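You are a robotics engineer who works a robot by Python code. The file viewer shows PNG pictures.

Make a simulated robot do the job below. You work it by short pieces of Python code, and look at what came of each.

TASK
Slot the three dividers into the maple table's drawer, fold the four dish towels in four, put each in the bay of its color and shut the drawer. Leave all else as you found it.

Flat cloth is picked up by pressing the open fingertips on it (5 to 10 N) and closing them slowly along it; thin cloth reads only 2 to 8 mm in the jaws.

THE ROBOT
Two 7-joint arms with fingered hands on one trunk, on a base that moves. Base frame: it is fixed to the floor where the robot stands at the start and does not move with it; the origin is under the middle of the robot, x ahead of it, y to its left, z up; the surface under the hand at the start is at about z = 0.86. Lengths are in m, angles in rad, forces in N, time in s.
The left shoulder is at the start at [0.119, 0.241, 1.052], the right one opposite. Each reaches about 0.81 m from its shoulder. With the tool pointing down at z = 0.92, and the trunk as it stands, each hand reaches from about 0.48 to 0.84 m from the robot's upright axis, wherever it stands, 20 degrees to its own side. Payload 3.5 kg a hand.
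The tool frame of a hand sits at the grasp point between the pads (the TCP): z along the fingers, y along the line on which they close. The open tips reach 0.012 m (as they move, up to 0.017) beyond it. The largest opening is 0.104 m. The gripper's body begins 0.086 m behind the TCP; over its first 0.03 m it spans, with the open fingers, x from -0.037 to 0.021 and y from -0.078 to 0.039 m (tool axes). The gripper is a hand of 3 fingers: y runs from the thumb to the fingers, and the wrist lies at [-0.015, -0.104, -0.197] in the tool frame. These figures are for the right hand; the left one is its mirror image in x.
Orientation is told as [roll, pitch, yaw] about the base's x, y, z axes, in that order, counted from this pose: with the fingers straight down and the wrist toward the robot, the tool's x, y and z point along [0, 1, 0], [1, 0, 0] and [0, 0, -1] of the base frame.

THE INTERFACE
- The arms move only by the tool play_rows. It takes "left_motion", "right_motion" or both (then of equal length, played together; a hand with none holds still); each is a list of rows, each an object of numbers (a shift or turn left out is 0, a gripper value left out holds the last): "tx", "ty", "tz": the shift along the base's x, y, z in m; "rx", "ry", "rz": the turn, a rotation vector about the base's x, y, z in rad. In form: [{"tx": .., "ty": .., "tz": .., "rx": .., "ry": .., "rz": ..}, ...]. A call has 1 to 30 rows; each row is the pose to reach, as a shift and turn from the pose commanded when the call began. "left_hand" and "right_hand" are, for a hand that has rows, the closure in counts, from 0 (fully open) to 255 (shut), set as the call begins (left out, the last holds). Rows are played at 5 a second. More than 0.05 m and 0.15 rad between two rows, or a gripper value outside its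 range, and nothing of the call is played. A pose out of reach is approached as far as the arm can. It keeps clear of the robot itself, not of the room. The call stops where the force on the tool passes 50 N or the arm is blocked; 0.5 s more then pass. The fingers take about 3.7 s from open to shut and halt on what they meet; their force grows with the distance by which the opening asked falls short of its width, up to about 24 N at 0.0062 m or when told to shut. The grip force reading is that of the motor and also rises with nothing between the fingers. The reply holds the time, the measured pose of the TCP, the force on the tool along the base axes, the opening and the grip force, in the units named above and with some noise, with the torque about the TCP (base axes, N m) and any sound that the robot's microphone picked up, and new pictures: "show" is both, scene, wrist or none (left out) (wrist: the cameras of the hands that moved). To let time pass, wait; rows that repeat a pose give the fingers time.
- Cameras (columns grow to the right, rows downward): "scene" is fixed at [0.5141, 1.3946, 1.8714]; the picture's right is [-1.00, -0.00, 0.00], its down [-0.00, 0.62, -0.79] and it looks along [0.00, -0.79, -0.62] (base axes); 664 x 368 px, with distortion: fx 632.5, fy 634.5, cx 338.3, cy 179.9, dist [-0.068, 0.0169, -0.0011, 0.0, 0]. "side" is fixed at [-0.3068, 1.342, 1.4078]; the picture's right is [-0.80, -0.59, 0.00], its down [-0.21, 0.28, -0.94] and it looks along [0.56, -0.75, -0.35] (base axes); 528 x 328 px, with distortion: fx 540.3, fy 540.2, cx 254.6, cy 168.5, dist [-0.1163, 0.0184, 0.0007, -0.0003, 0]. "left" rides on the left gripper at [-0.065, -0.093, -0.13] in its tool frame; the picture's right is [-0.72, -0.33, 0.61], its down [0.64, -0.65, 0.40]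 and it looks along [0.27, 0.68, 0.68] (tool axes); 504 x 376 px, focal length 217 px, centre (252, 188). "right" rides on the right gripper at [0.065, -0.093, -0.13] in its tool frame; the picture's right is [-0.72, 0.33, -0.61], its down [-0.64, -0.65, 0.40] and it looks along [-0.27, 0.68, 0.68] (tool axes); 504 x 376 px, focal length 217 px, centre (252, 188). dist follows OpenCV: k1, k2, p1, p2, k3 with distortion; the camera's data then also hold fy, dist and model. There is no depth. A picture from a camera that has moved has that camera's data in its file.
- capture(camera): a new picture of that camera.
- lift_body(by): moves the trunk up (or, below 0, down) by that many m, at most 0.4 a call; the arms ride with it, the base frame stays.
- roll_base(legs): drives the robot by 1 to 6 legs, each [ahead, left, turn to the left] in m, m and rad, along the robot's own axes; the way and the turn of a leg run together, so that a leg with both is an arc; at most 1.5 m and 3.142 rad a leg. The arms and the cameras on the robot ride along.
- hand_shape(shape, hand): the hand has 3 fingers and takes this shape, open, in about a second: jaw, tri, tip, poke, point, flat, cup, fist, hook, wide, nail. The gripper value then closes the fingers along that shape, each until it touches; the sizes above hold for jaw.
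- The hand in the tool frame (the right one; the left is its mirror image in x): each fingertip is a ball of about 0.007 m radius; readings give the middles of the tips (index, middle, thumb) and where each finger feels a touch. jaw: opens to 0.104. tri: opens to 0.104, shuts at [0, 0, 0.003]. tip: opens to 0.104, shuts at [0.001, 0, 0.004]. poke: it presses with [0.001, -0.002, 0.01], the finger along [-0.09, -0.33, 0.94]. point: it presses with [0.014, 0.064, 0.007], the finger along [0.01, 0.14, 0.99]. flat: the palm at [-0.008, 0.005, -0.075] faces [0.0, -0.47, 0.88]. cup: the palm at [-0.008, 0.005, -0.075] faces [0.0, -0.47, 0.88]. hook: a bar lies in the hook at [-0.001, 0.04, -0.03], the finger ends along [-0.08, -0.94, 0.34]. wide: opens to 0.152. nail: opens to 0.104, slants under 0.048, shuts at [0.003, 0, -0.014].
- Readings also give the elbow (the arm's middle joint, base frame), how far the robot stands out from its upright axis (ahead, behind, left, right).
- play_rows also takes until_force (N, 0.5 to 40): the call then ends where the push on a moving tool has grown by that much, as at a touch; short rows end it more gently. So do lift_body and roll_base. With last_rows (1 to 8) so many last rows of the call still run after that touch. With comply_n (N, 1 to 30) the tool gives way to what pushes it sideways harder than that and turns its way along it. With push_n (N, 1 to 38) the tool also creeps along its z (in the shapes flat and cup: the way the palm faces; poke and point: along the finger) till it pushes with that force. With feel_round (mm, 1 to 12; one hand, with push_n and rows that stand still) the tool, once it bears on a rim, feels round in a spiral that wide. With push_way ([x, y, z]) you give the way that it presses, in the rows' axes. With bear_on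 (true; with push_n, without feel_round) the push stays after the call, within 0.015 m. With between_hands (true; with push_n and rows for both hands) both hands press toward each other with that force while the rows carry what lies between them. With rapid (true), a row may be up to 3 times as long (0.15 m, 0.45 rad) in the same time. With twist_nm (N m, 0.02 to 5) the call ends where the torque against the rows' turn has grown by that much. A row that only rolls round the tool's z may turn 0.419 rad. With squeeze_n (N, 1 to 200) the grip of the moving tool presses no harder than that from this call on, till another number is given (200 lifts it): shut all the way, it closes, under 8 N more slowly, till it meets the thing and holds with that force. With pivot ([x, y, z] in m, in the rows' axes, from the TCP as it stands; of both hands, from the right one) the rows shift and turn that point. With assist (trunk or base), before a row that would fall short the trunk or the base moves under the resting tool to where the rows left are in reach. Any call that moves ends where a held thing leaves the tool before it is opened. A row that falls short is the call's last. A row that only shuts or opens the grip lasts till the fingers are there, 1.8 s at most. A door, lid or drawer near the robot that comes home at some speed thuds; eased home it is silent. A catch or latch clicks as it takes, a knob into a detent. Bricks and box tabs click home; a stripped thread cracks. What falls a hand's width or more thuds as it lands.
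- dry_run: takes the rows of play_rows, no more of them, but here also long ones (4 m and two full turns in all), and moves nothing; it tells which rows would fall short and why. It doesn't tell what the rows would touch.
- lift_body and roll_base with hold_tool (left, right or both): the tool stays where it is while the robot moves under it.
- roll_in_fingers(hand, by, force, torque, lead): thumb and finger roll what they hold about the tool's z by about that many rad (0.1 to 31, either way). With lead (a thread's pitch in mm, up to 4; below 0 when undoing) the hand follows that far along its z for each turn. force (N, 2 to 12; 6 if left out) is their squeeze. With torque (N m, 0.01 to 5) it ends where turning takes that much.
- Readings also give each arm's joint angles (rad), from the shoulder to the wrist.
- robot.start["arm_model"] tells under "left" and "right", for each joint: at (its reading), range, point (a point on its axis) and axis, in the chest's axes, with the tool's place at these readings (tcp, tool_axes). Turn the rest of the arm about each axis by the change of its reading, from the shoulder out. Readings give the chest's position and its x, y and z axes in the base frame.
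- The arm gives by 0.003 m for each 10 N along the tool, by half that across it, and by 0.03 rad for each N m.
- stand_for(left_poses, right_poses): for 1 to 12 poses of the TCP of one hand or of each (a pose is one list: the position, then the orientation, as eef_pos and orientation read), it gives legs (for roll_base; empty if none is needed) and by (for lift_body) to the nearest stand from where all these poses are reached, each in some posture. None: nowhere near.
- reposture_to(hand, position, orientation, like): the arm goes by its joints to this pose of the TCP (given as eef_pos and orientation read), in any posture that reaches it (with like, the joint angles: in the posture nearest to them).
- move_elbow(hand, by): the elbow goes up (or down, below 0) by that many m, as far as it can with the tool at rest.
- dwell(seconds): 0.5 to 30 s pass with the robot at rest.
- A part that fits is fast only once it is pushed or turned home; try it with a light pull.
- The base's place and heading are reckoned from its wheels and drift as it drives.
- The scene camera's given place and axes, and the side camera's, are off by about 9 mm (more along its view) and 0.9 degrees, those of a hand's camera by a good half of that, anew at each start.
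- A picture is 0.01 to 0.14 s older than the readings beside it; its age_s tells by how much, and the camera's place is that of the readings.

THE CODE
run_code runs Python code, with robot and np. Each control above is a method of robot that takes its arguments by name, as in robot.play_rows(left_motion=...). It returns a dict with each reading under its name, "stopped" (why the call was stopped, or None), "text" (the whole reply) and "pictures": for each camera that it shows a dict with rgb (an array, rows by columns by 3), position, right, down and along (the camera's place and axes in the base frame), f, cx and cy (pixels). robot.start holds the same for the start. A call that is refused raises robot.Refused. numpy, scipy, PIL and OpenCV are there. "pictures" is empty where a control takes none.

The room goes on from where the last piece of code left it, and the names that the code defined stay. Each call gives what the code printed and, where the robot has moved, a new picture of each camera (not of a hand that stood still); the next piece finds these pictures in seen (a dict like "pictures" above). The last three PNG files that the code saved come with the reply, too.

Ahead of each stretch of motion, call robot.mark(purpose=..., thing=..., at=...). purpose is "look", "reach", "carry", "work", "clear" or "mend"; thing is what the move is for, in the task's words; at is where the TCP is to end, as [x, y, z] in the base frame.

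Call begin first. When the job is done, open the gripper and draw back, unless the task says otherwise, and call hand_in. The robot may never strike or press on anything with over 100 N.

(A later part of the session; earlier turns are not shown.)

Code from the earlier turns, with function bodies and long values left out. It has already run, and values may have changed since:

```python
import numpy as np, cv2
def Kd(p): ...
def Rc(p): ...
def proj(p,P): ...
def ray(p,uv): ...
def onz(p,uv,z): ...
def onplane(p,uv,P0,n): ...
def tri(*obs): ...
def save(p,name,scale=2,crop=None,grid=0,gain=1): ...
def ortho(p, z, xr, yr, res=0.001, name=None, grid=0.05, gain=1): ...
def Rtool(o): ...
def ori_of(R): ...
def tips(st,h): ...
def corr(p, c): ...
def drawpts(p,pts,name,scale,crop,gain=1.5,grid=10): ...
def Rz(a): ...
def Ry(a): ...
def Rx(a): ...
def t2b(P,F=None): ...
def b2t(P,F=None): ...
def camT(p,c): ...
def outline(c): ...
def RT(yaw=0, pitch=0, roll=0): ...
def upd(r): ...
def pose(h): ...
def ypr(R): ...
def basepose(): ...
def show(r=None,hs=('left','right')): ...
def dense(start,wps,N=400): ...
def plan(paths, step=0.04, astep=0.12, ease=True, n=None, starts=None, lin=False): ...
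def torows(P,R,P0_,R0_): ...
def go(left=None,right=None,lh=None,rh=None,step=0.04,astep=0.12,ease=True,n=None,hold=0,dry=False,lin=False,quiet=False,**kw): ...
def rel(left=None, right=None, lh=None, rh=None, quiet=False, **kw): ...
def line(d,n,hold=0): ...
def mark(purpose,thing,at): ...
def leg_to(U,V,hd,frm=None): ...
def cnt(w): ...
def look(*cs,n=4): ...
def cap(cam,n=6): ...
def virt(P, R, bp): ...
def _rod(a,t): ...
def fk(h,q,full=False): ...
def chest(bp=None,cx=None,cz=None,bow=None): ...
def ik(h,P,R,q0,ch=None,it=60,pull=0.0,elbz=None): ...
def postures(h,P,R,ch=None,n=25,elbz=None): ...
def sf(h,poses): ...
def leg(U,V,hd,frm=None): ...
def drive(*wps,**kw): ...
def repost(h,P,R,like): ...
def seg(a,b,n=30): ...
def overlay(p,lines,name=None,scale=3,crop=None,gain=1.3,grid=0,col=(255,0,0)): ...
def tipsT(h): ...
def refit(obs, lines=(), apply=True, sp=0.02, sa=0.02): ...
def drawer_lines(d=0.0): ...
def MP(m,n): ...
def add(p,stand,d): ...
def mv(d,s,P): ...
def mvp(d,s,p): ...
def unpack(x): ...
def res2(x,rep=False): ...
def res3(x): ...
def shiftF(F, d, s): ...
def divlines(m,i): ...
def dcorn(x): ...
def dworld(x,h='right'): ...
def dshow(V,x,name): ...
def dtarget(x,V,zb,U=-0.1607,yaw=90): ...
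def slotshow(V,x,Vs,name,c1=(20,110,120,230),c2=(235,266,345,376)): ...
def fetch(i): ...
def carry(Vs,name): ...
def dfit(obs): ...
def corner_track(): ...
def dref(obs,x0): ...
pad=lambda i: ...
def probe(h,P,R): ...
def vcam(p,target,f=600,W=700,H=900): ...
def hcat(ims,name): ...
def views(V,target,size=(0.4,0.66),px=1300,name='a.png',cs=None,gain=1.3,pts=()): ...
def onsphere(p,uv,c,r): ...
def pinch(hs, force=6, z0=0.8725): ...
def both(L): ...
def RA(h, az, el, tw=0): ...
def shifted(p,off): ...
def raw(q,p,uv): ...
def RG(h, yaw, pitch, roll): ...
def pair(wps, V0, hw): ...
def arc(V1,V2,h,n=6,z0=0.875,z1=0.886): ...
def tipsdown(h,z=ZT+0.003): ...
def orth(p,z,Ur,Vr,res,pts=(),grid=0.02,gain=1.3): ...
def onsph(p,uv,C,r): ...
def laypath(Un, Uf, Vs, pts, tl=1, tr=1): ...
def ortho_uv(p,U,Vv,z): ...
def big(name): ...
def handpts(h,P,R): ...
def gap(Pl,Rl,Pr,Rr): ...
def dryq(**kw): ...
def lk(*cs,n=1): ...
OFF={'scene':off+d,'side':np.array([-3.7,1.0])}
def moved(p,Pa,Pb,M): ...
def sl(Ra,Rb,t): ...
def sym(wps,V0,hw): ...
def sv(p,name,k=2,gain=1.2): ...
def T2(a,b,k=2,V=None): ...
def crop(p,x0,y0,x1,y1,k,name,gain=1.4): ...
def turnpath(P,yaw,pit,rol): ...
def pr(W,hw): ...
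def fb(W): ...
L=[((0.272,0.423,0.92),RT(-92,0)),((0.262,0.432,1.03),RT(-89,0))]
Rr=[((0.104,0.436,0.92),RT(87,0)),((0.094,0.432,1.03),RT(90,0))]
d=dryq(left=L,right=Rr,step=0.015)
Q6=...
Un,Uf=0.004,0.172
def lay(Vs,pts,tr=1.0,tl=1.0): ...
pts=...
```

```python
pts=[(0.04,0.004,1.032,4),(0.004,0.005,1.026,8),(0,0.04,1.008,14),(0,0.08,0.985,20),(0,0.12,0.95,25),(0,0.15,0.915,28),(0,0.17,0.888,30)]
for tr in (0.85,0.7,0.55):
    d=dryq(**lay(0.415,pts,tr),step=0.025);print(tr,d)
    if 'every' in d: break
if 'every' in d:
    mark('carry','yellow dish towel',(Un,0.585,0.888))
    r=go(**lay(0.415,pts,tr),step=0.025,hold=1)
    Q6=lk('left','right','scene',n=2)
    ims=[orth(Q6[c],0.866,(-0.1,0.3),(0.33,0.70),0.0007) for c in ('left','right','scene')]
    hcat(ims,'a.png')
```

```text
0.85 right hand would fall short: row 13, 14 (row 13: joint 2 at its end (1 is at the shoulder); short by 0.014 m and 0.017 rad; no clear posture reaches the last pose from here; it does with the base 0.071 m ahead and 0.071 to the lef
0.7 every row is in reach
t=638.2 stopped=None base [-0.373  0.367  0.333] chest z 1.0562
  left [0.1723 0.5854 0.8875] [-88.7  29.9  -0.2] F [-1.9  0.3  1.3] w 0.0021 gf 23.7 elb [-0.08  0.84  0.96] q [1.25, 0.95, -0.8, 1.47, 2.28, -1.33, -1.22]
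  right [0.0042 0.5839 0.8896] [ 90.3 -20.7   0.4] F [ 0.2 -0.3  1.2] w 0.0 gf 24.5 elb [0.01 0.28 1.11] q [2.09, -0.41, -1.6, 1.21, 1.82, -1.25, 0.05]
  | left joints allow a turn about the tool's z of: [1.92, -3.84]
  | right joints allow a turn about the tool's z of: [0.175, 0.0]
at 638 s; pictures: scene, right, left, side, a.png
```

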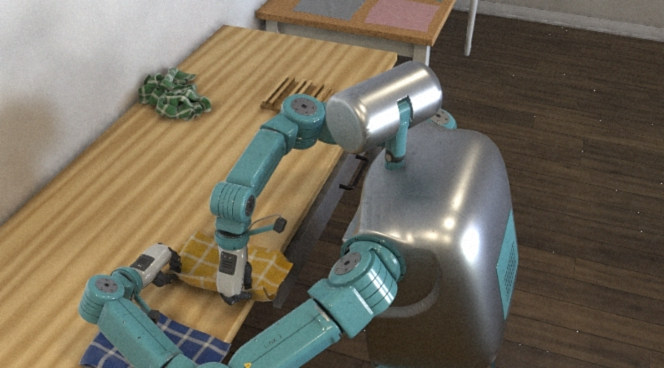

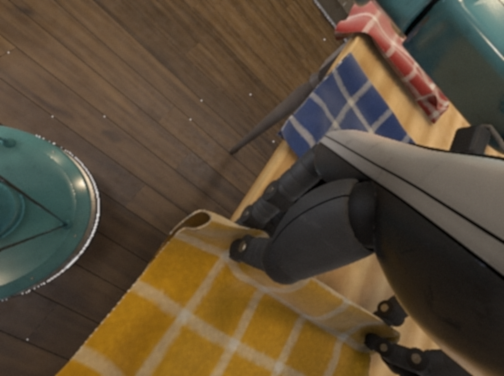

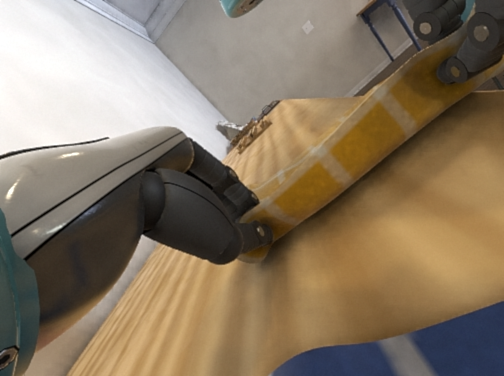

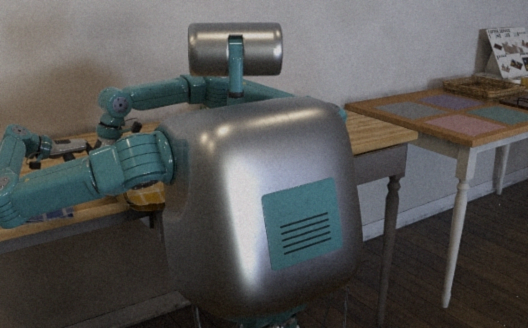

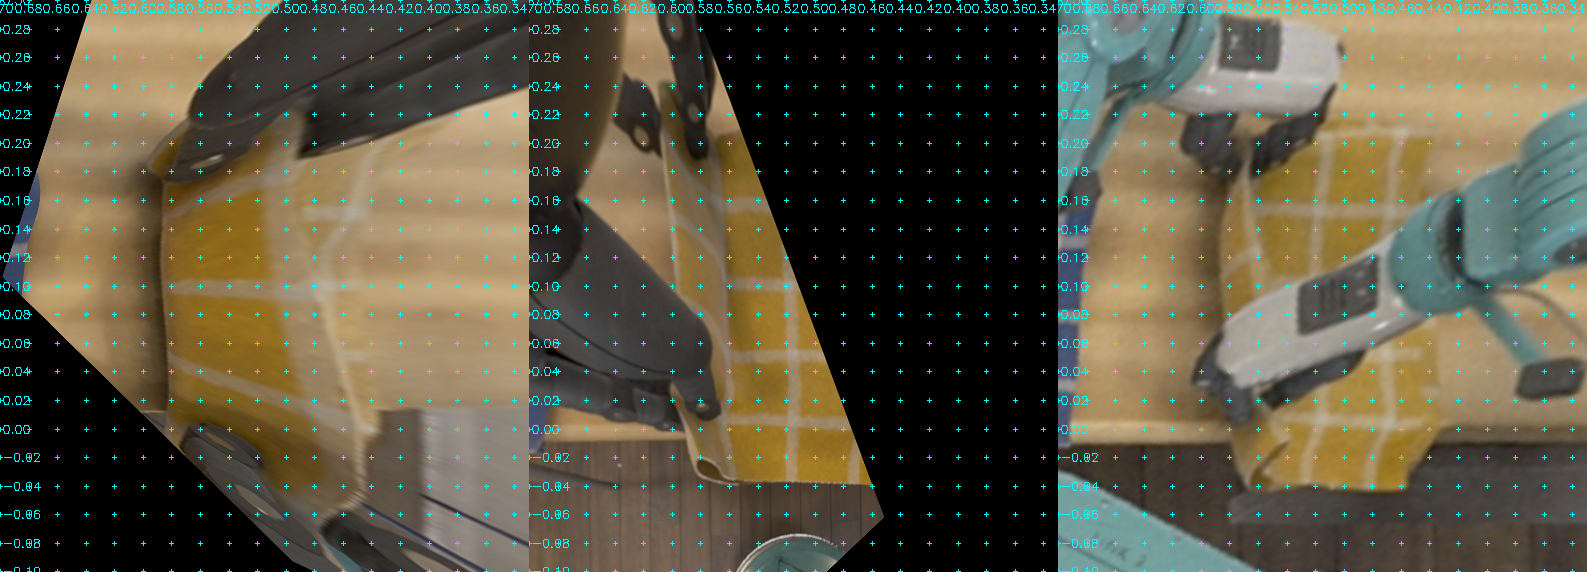

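```python
L=[((0.172,0.605,0.887),RT(-89,22)),((0.172,0.632,0.886),RT(-89,12)),((0.175,0.645,0.92),RT(-85,8)),((0.19,0.63,0.99),RT(-65,8))]
Rr=[((0.008,0.603,0.886),RT(90,-8)),((0.012,0.628,0.884),RT(90,6)),((0.02,0.635,0.92),RT(88,14)),((0.07,0.50,0.99),RT(70,12))]
d=dryq(left=L,right=Rr,step=0.022);print(d)
if 'every' in d:
    mark('clear','yellow dish towel',(0.19,0.63,0.99))
    r=rel(left=[(0,0.001,0.001),(0,0.003,0.001),(0,0.005,0.001)],right=[(0,0,0),(0,0.001,0),(0,0.002,0)],lh=cnt(0.026),rh=cnt(0.026),quiet=True)
    r=go(left=L,right=Rr,step=0.022,hold=1)
    Q6=lk('left','right','scene','side',n=2)
    ims=[orth(Q6[c],0.866,(-0.1,0.3),(0.33,0.70),0.0007) for c in ('left','right','scene')]
    hcat(ims,'a.png')
```

```text
every row is in reach
t=643.1 stopped=None base [-0.373  0.367  0.333] chest z 1.0544
  left [0.1894 0.6302 0.9899] [-64.9   7.8  -0.1] F [-0.4  0.4  0.1] w 0.0273 gf 0.0 elb [-0.07  0.85  1.03] q [1.67, 1.02, -0.89, 1.62, 1.9, -1.42, -0.51]
  right [0.0702 0.4998 0.9904] [69.9 12.3 -0.1] F [ 0.2  0.3 -1. ] w 0.025 gf 0.1 elb [0.03 0.08 1.14] q [2.18, 0.26, -1.52, 1.91, 1.45, -0.84, 0.62]
  | left joints allow a turn about the tool's z of: [1.745, -3.84]
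  | right joints allow a turn about the tool's z of: [2.443, -2.094]
at 643 s; pictures: scene, right, left, side, a.png
```

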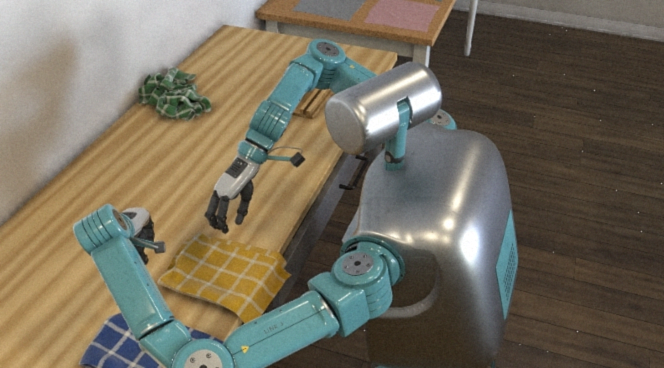

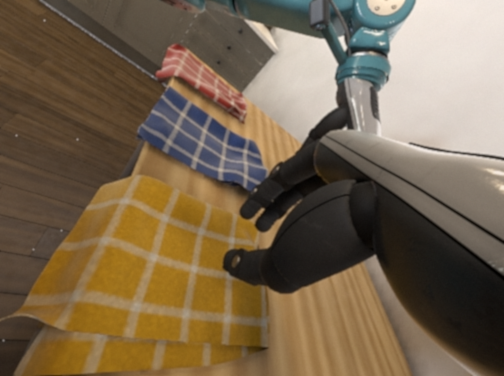

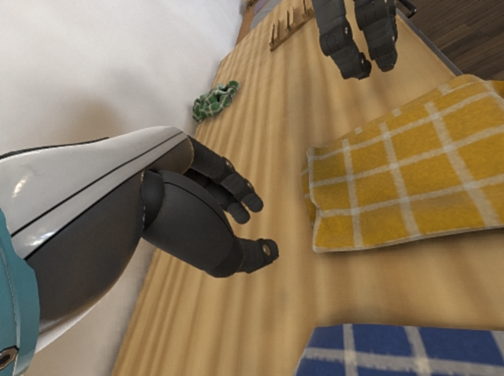

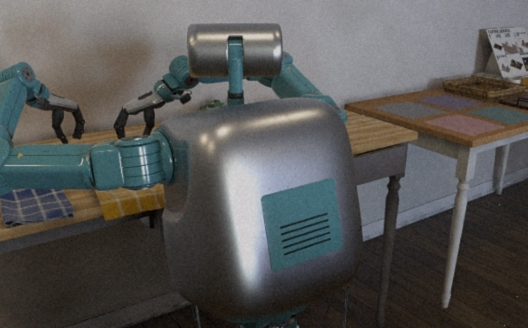

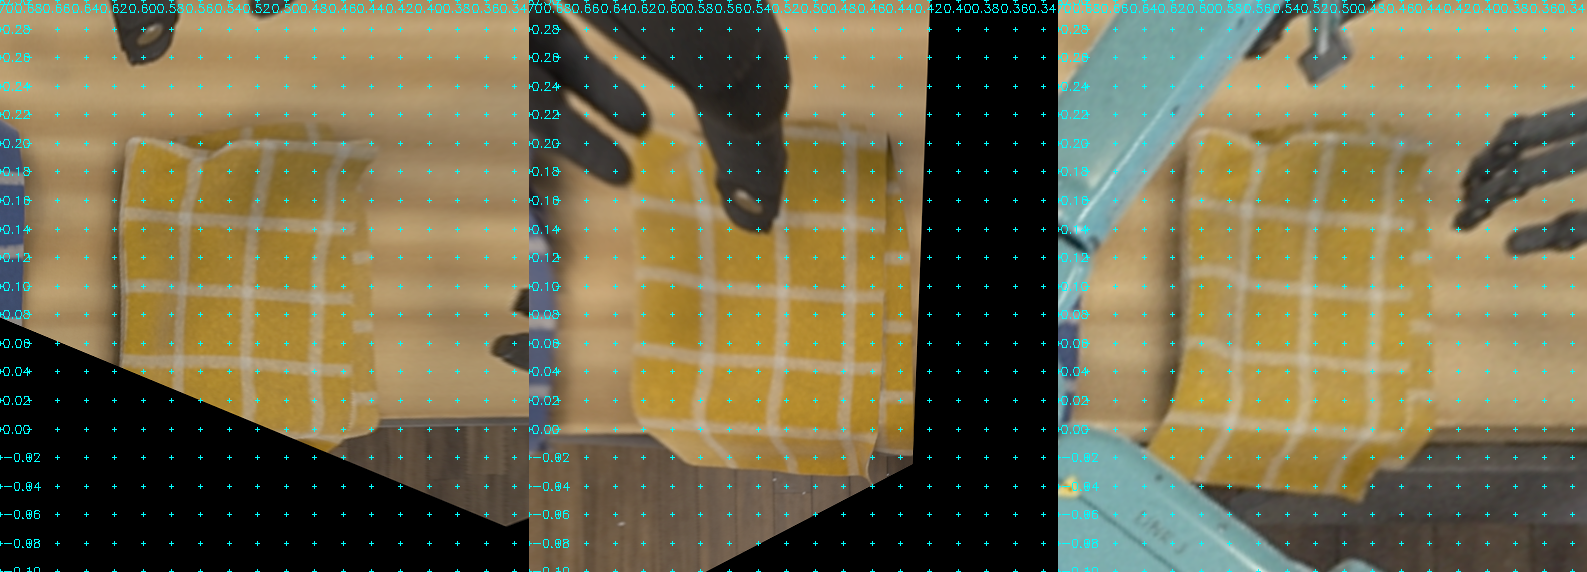

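```python
mark('reach','green dish towel',(0.37,0.05,0.97))
r=drive((-0.295,0.17,0))
Rr=[((0.26,0.18,0.99),RT(45,8)),((0.37,0.04,0.985),RT(10,2))]
L=[((0.30,0.38,1.0),RT(-50,8)),((0.36,0.25,1.0),RT(-35,10))]
d=dryq(left=L,right=Rr);print(d)
if 'every' in d:
    r=go(left=L,right=Rr,rh=cnt(0.036),hold=1)
    Q7=lk('left','right','scene',n=3)
    sv(Q7['left'],'a.png',k=3);sv(Q7['right'],'b.png',k=3)
```

```text
t=645.0 stopped=None base [-0.294  0.171 -0.412] chest z 1.0543
  left [0.2673 0.4296 0.9895] [-65.3   7.8  -0.1] F [-0.3  0.5  0.7] w 0.0273 gf 0.0 elb [0.   0.66 1.03] q [1.67, 1.01, -0.89, 1.61, 1.9, -1.42, -0.51]
  right [0.1467 0.3005 0.9899] [69.5 12.3 -0.1] F [-0.2  0.2 -0.9] w 0.025 gf 0.0 elb [ 0.11 -0.12  1.14] q [2.18, 0.26, -1.52, 1.91, 1.45, -0.84, 0.62]
every row is in reach
t=648.4 stopped=None base [-0.293  0.169  0.104] chest z 1.0545
  left [0.3591 0.25   1.0002] [-35.   10.1   0. ] F [-0.7  0.5  0.2] w 0.0273 gf 0.1 elb [0.1  0.54 1.06] q [1.85, 0.53, -1.13, 1.56, 1.24, -1.24, 0.39]
  right [0.3691 0.0408 0.9852] [10.2  2.   0.2] F [ 0.2 -0.5 -0.6] w 0.0334 gf 0.0 elb [ 0.08 -0.2   1.14] q [2.22, 0.55, -1.7, 1.51, 1.39, -1.18, 0.85]
  | left joints allow a turn about the tool's z of: [1.222, -2.269]
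  | right joints allow a turn about the tool's z of: [1.745, -1.396]
at 648 s; pictures: scene, right, left, side, a.png, b.png
```

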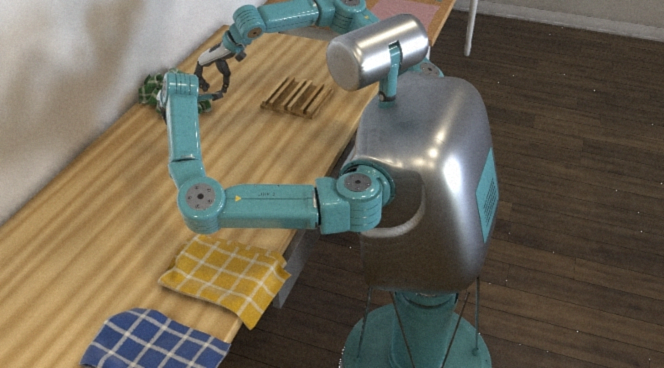

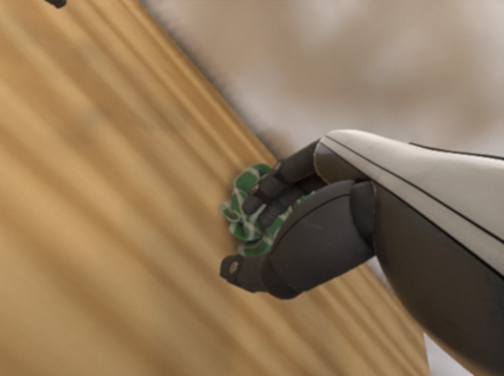

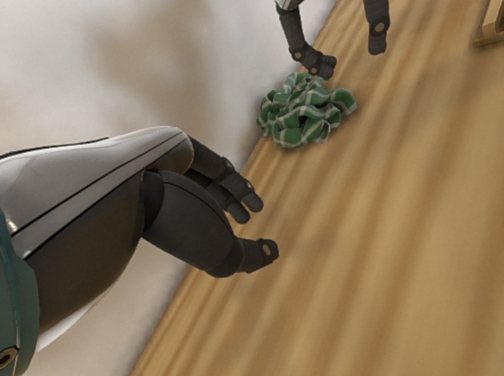

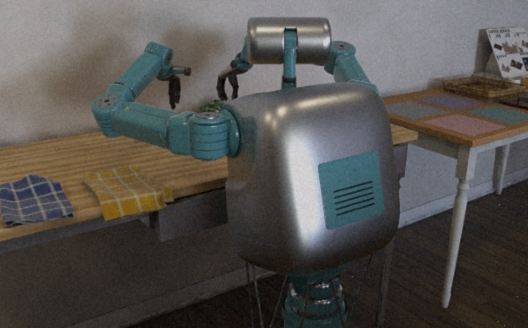

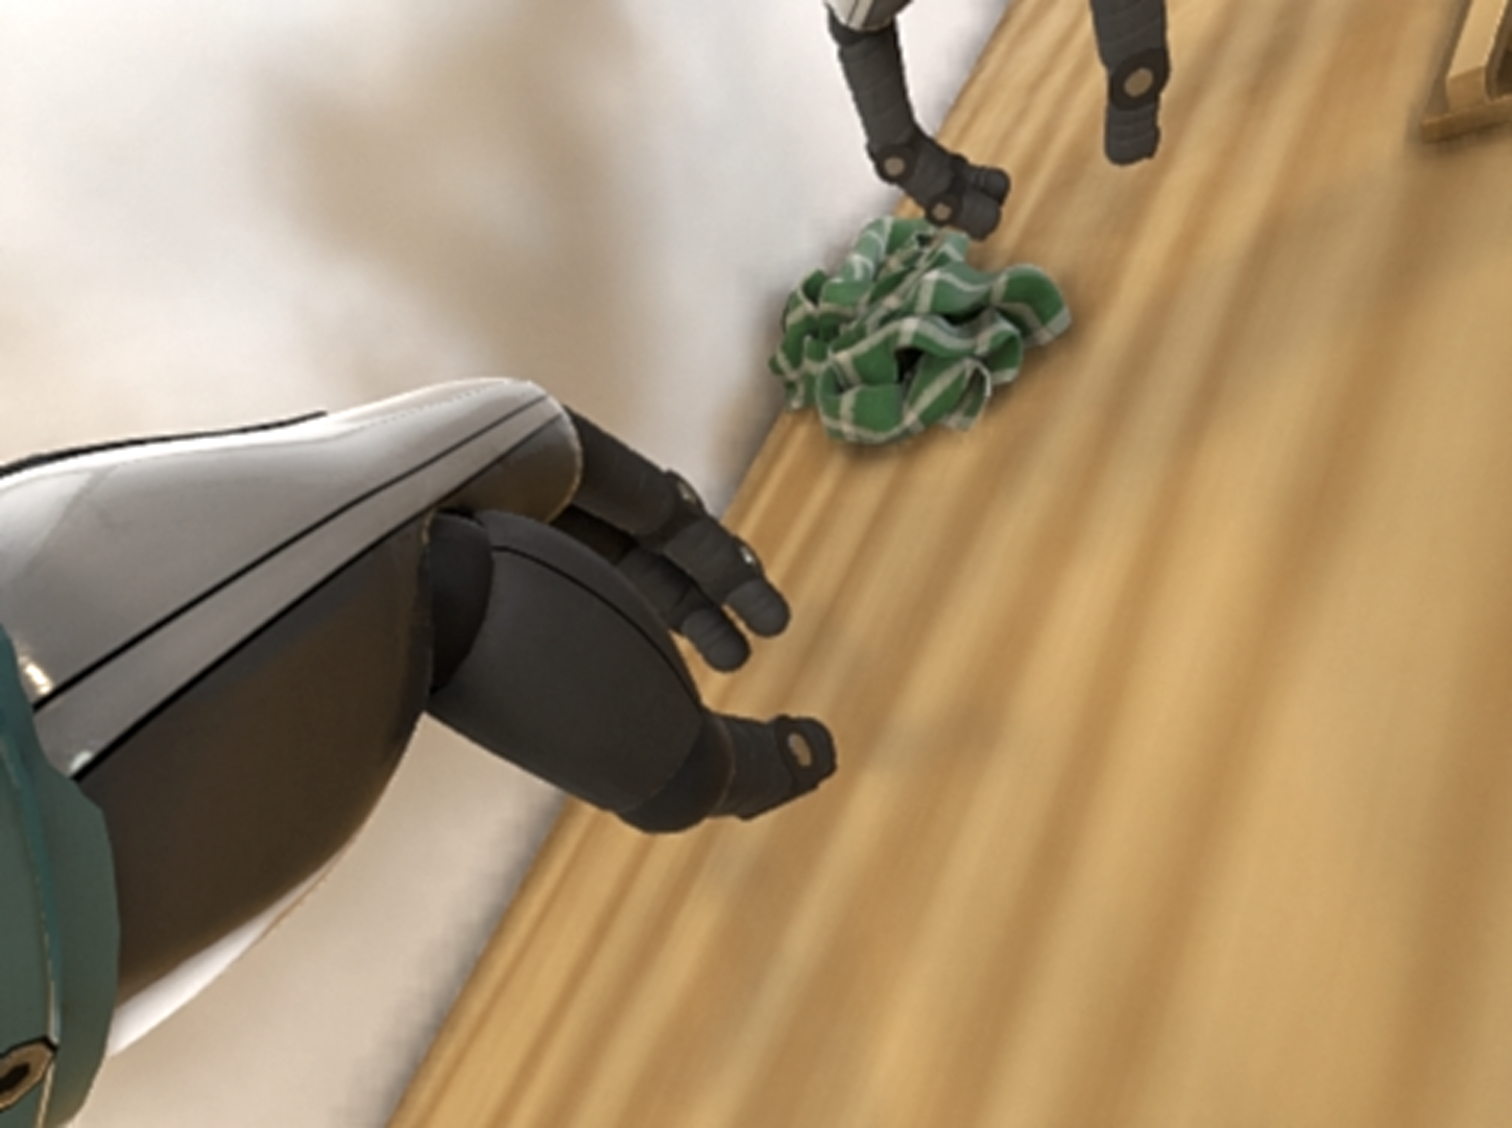

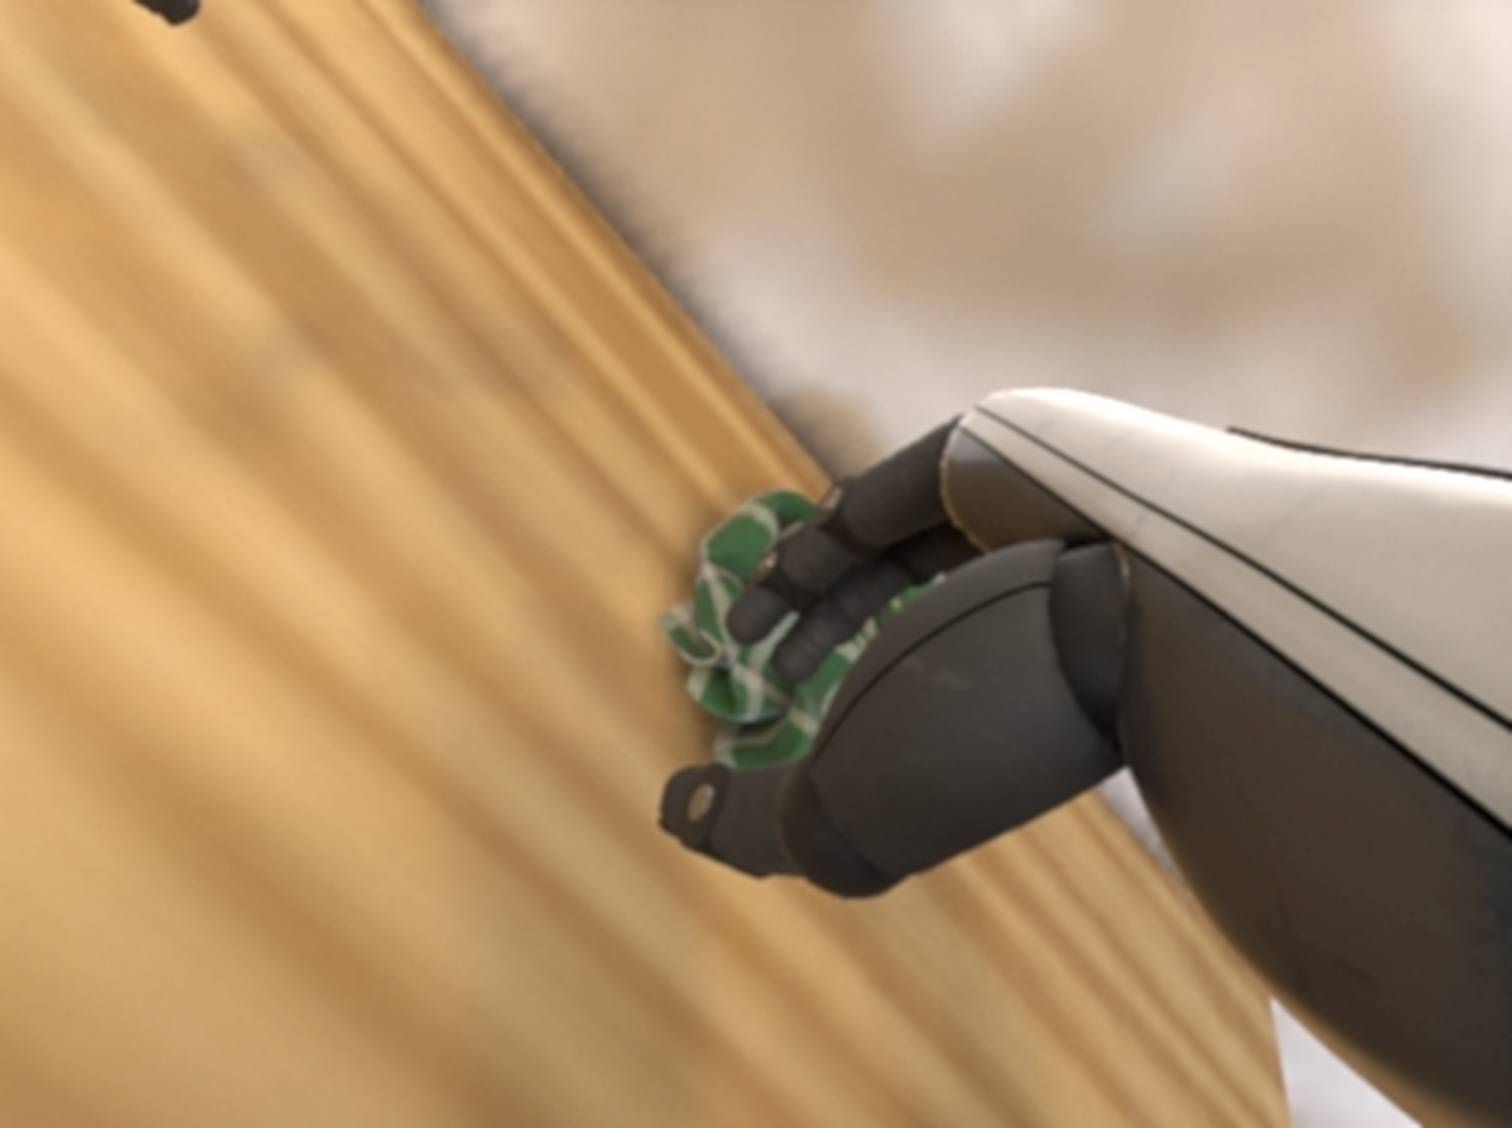

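```python
a=crop(Q7['left'],290,90,360,160,12,None,gain=1.3);b=crop(Q7['right'],205,185,275,255,12,None,gain=1.3)
hcat([a,b],'a.png')
print(tri((Q7['left'],(972/3-0.3,428/3-0.3)),(Q7['right'],(661/3-0.3,622/3-0.3))))
print(tri((Q7['left'],(985/3-0.3,365/3-0.3)),(Q7['right'],(712/3-0.3,660/3-0.3))))
```

```text
(array([0.4669, 0.0526, 0.8588]), [0.8, 0.9])
(array([0.4572, 0.0263, 0.8804]), [0.3, 0.3])
at 648 s; pictures: a.png
```

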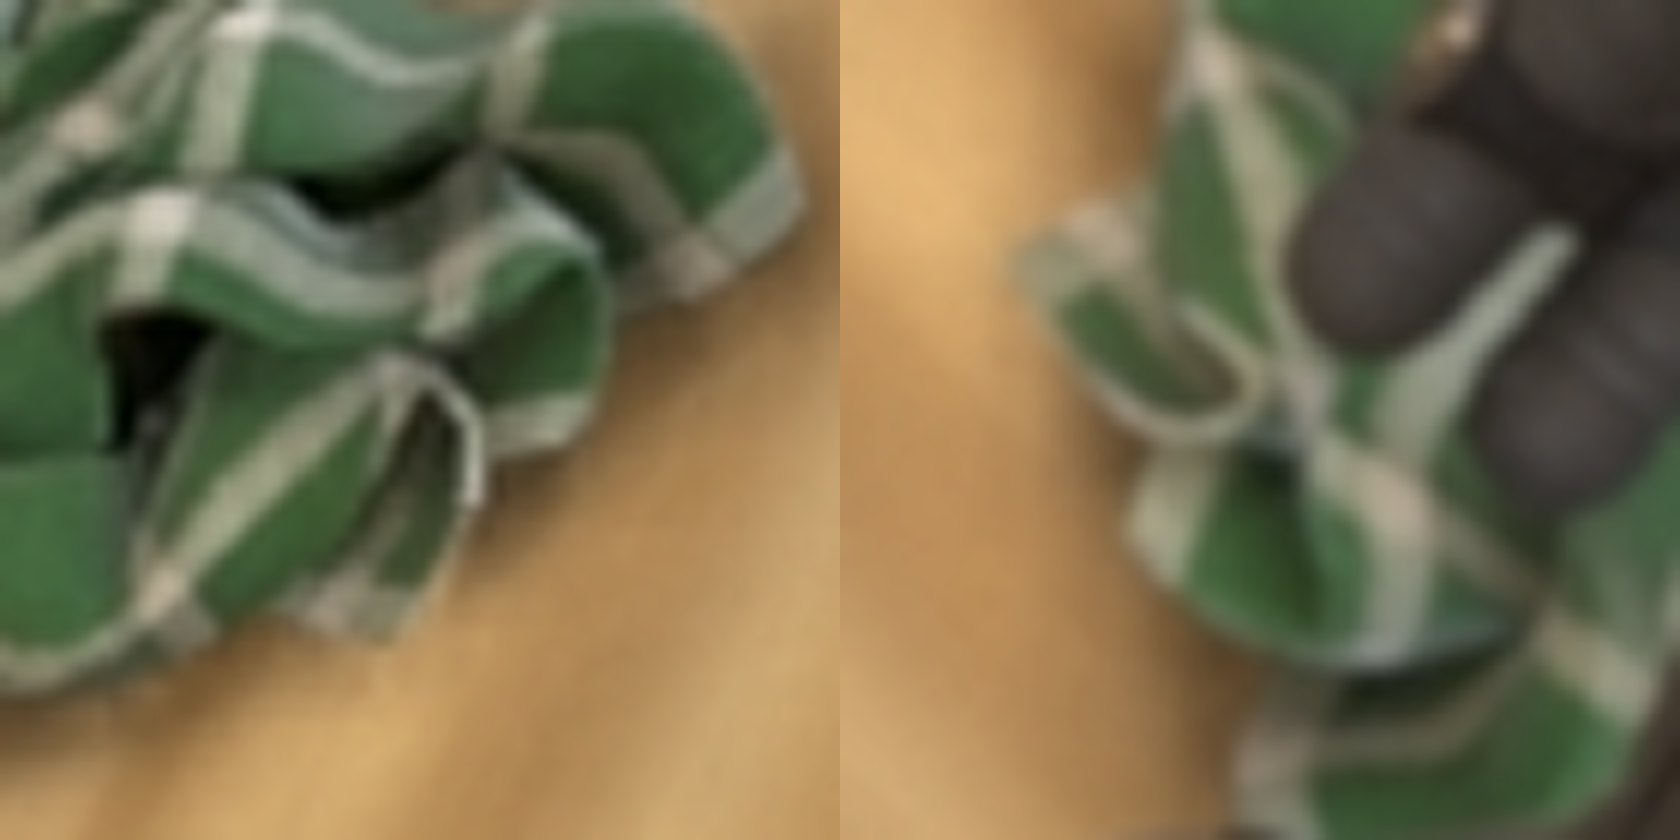

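```python
print([np.round(onz(Q7['left'],(1070/3,322/3),z),3) for z in (0.862,0.875,0.89)])
Rr=[((0.385,-0.075,0.935),RT(5,12))]
d=dryq(right=Rr);print(d)
if 'every' in d:
    mark('reach','green dish towel',(0.385,-0.075,0.935))
    r=go(right=Rr,step=0.03,hold=1)
    Q8=lk('left','right','scene',n=3)
    sv(Q8['right'],'b.png',k=3);crop(Q8['left'],240,50,380,170,8,'a.png',gain=1.3)
```

```text
[array([ 0.429, -0.014,  0.862]), array([0.419, 0.   , 0.875]), array([0.407, 0.017, 0.89 ])]
every row is in reach
t=650.3 stopped=None base [-0.293  0.169  0.104] chest z 1.0547
  right [ 0.3848 -0.0752  0.9346] [ 5.  11.9 -0.2] F [-0.5 -0.8 -1.3] w 0.0334 gf 0.0 elb [ 0.03 -0.28  1.11] q [2.15, 0.88, -1.8, 1.71, 1.1, -0.96, 0.94]
  | right joints allow a turn about the tool's z of: [2.269, -1.745]
at 650 s; pictures: scene, right, side, b.png, a.png
```

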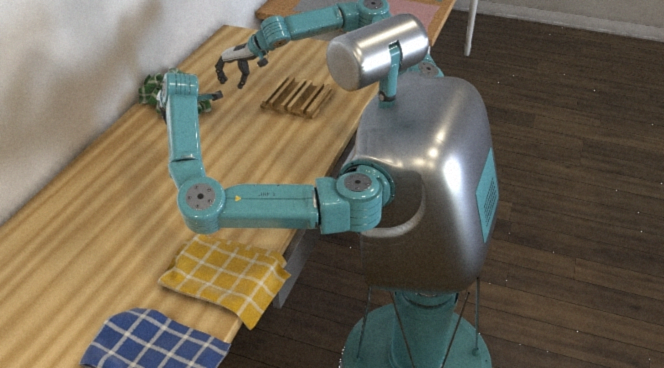

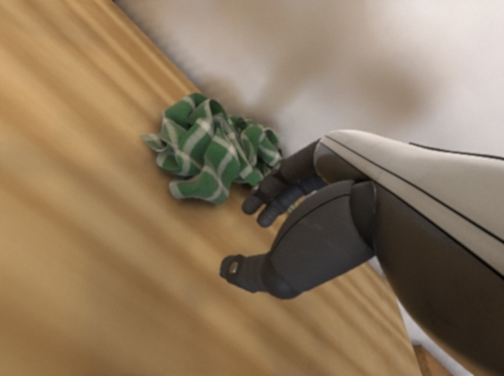

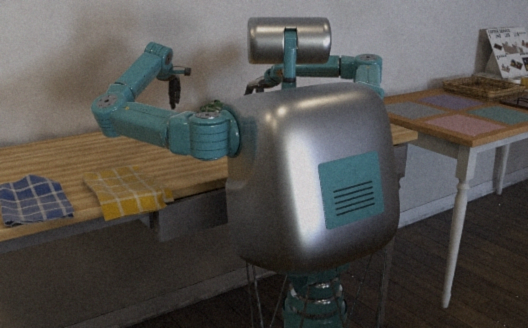

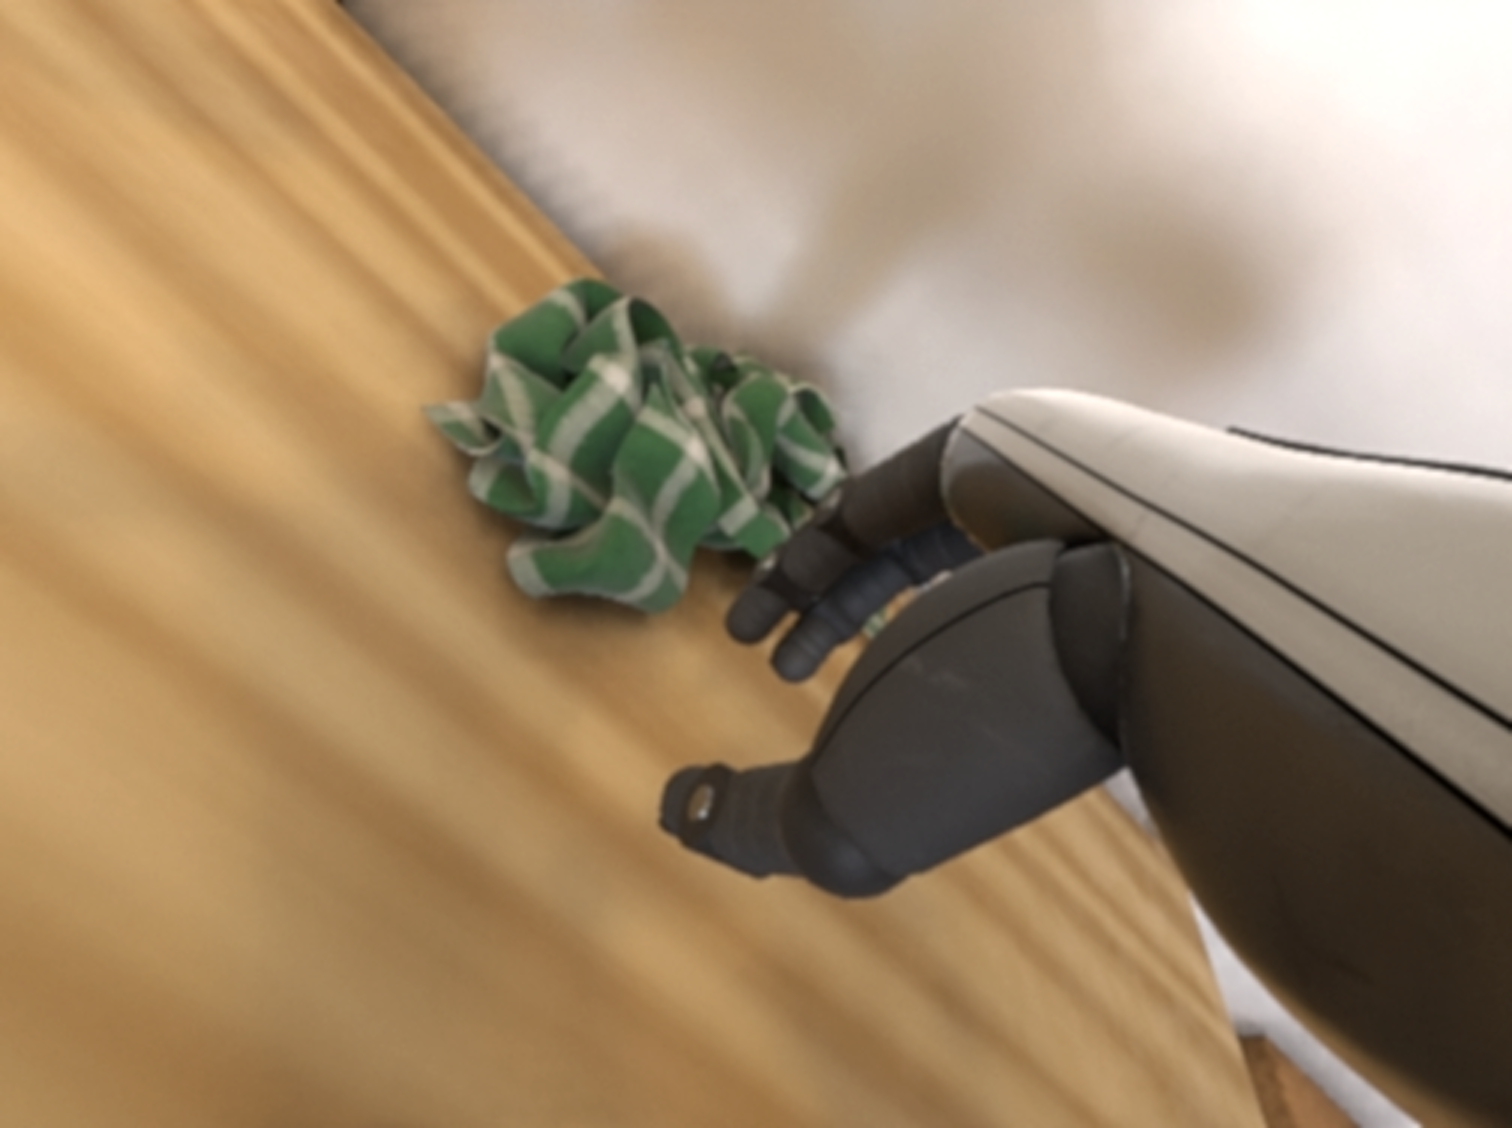

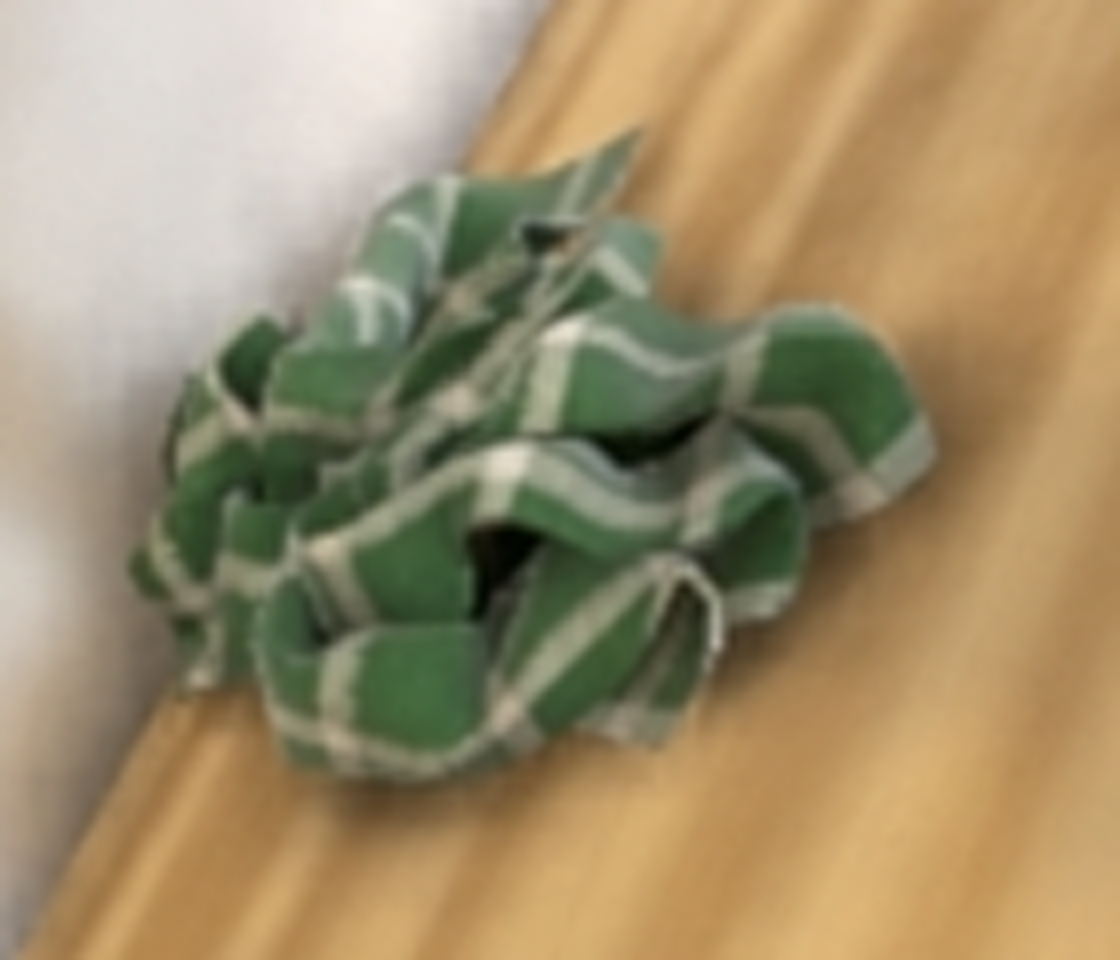

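```python
a=crop(Q8['scene'],170,40,260,120,11,None,gain=1.2)
for t in tipsT('right'):
    u=np.ravel(proj(Q8['scene'],t));cv2.circle(a,(int((u[0]-170+0.5)*11),int((u[1]-40+0.5)*11)),25,(0,255,0),1)
b=crop(Q8['right'],230,130,340,228,9,None,gain=1.5)
hcat([a,b[:880]],'a.png')
cl=(240+641/8-0.5,50+128/8-0.5)
print(tri((Q8['left'],cl),(Q8['scene'],(70+1008/8-0.5,55+158/8-0.5))))
print('stripe end',tri((Q8['left'],(240+595/8-0.5,50+160/8-0.5)),(Q8['scene'],(70+965/8-0.5,55+157/8-0.5))))
print('stripe low',tri((Q8['left'],(240+565/8-0.5,50+212/8-0.5)),(Q8['scene'],(70+925/8-0.5,55+190/8-0.5))))
print('next stripe',tri((Q8['left'],(240+450/8-0.5,50+178/8-0.5)),(Q8['scene'],(70+860/8-0.5,55+120/8-0.5))))
```

```text
(array([ 0.5519, -0.1537,  0.8838]), [3.4, 2.0])
stripe end (array([ 0.5715, -0.1547,  0.8797]), [3.0, 1.9])
stripe low (array([ 0.5755, -0.1346,  0.8773]), [1.6, 1.0])
next stripe (array([ 0.602 , -0.1355,  0.9014]), [2.3, 1.5])
at 650 s; pictures: a.png
```

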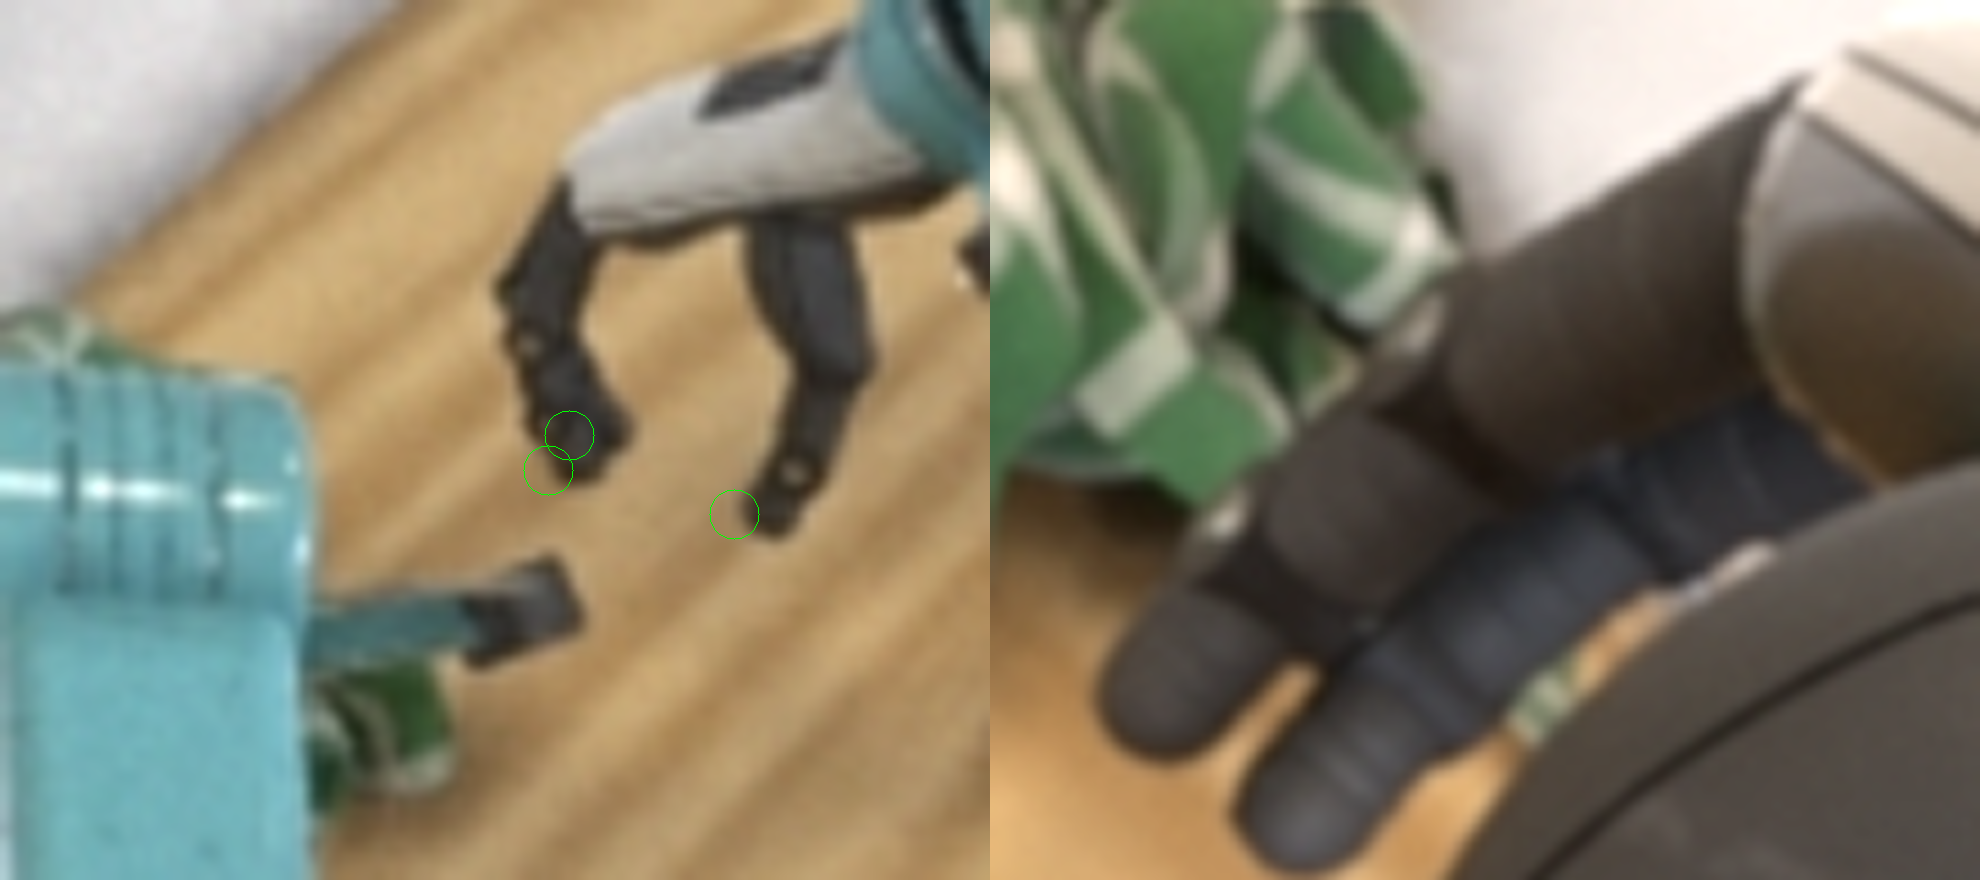

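```python
OFF['scene']=np.array([6.3,-0.7])
Sc=lk('scene')['scene']
print(tri((Q8['left'],cl),(Sc,(70+1008/8-0.5,55+158/8-0.5))))
print(tri((Q8['left'],cl),(Q8['right'],(230+(1525-990)/9-0.5,130+735/9-0.5))))
print('stripe end',tri((Q8['left'],(240+595/8-0.5,50+160/8-0.5)),(Sc,(70+965/8-0.5,55+157/8-0.5))))
print('stripe low',tri((Q8['left'],(240+565/8-0.5,50+212/8-0.5)),(Sc,(70+925/8-0.5,55+190/8-0.5))))
print('next stripe',tri((Q8['left'],(240+450/8-0.5,50+178/8-0.5)),(Sc,(70+860/8-0.5,55+120/8-0.5))))
for P,R in [((0.49,-0.235,0.93),RT(15,30)),((0.47,-0.235,0.93),RT(20,25)),((0.56,-0.185,0.875),RT(10,40)),((0.56,-0.185,0.875),RT(0,50))]:
    print(P,dryq(right=[(P,R)])[:200])
```

```text
(array([ 0.5844, -0.1884,  0.8607]), [0.8, 0.5])
(array([ 0.5674, -0.1654,  0.8703]), [0.8, 1.1])
stripe end (array([ 0.6071, -0.192 ,  0.8548]), [0.7, 0.5])
stripe low (array([ 0.6138, -0.1739,  0.8502]), [0.3, 0.2])
next stripe (array([ 0.6323, -0.1633,  0.8829]), [0.3, 0.2])
(0.49, -0.235, 0.93) every row is in reach
(0.47, -0.235, 0.93) every row is in reach
(0.56, -0.185, 0.875) every row is in reach
(0.56, -0.185, 0.875) every row is in reach
at 650 s; pictures: scene, side
```

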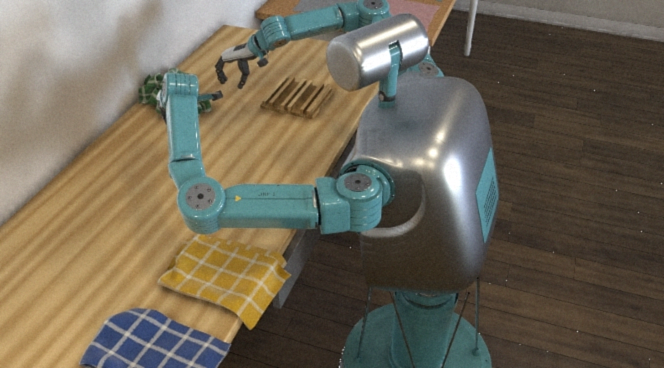

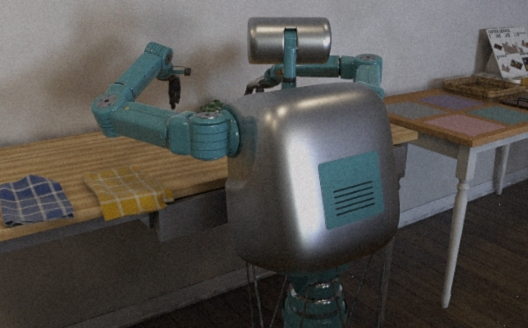

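```python
Rr=[((0.43,-0.17,0.945),RT(8,20)),((0.515,-0.225,0.925),RT(15,32))]
d=dryq(right=Rr);print(d)
if 'every' in d:
    mark('reach','green dish towel',(0.515,-0.225,0.925))
    r=go(right=Rr,step=0.03,hold=1)
    Q9=lk('left','right','scene',n=3)
    crop(Q9['right'],90,90,330,300,6,'b.png',gain=1.3)
```

```text
every row is in reach
t=652.3 stopped=None base [-0.293  0.169  0.104] chest z 1.0536
  right [ 0.5161 -0.2252  0.9247] [14.8 31.9  0.4] F [-1.6  0.4 -2.1] w 0.0334 gf 0.1 elb [ 0.05 -0.27  1.03] q [1.77, 0.8, -1.42, 0.83, 2.0, -0.46, -0.57]
  | right joints allow a turn about the tool's z of: [0.0, -0.175]
at 652 s; pictures: scene, right, side, b.png
```

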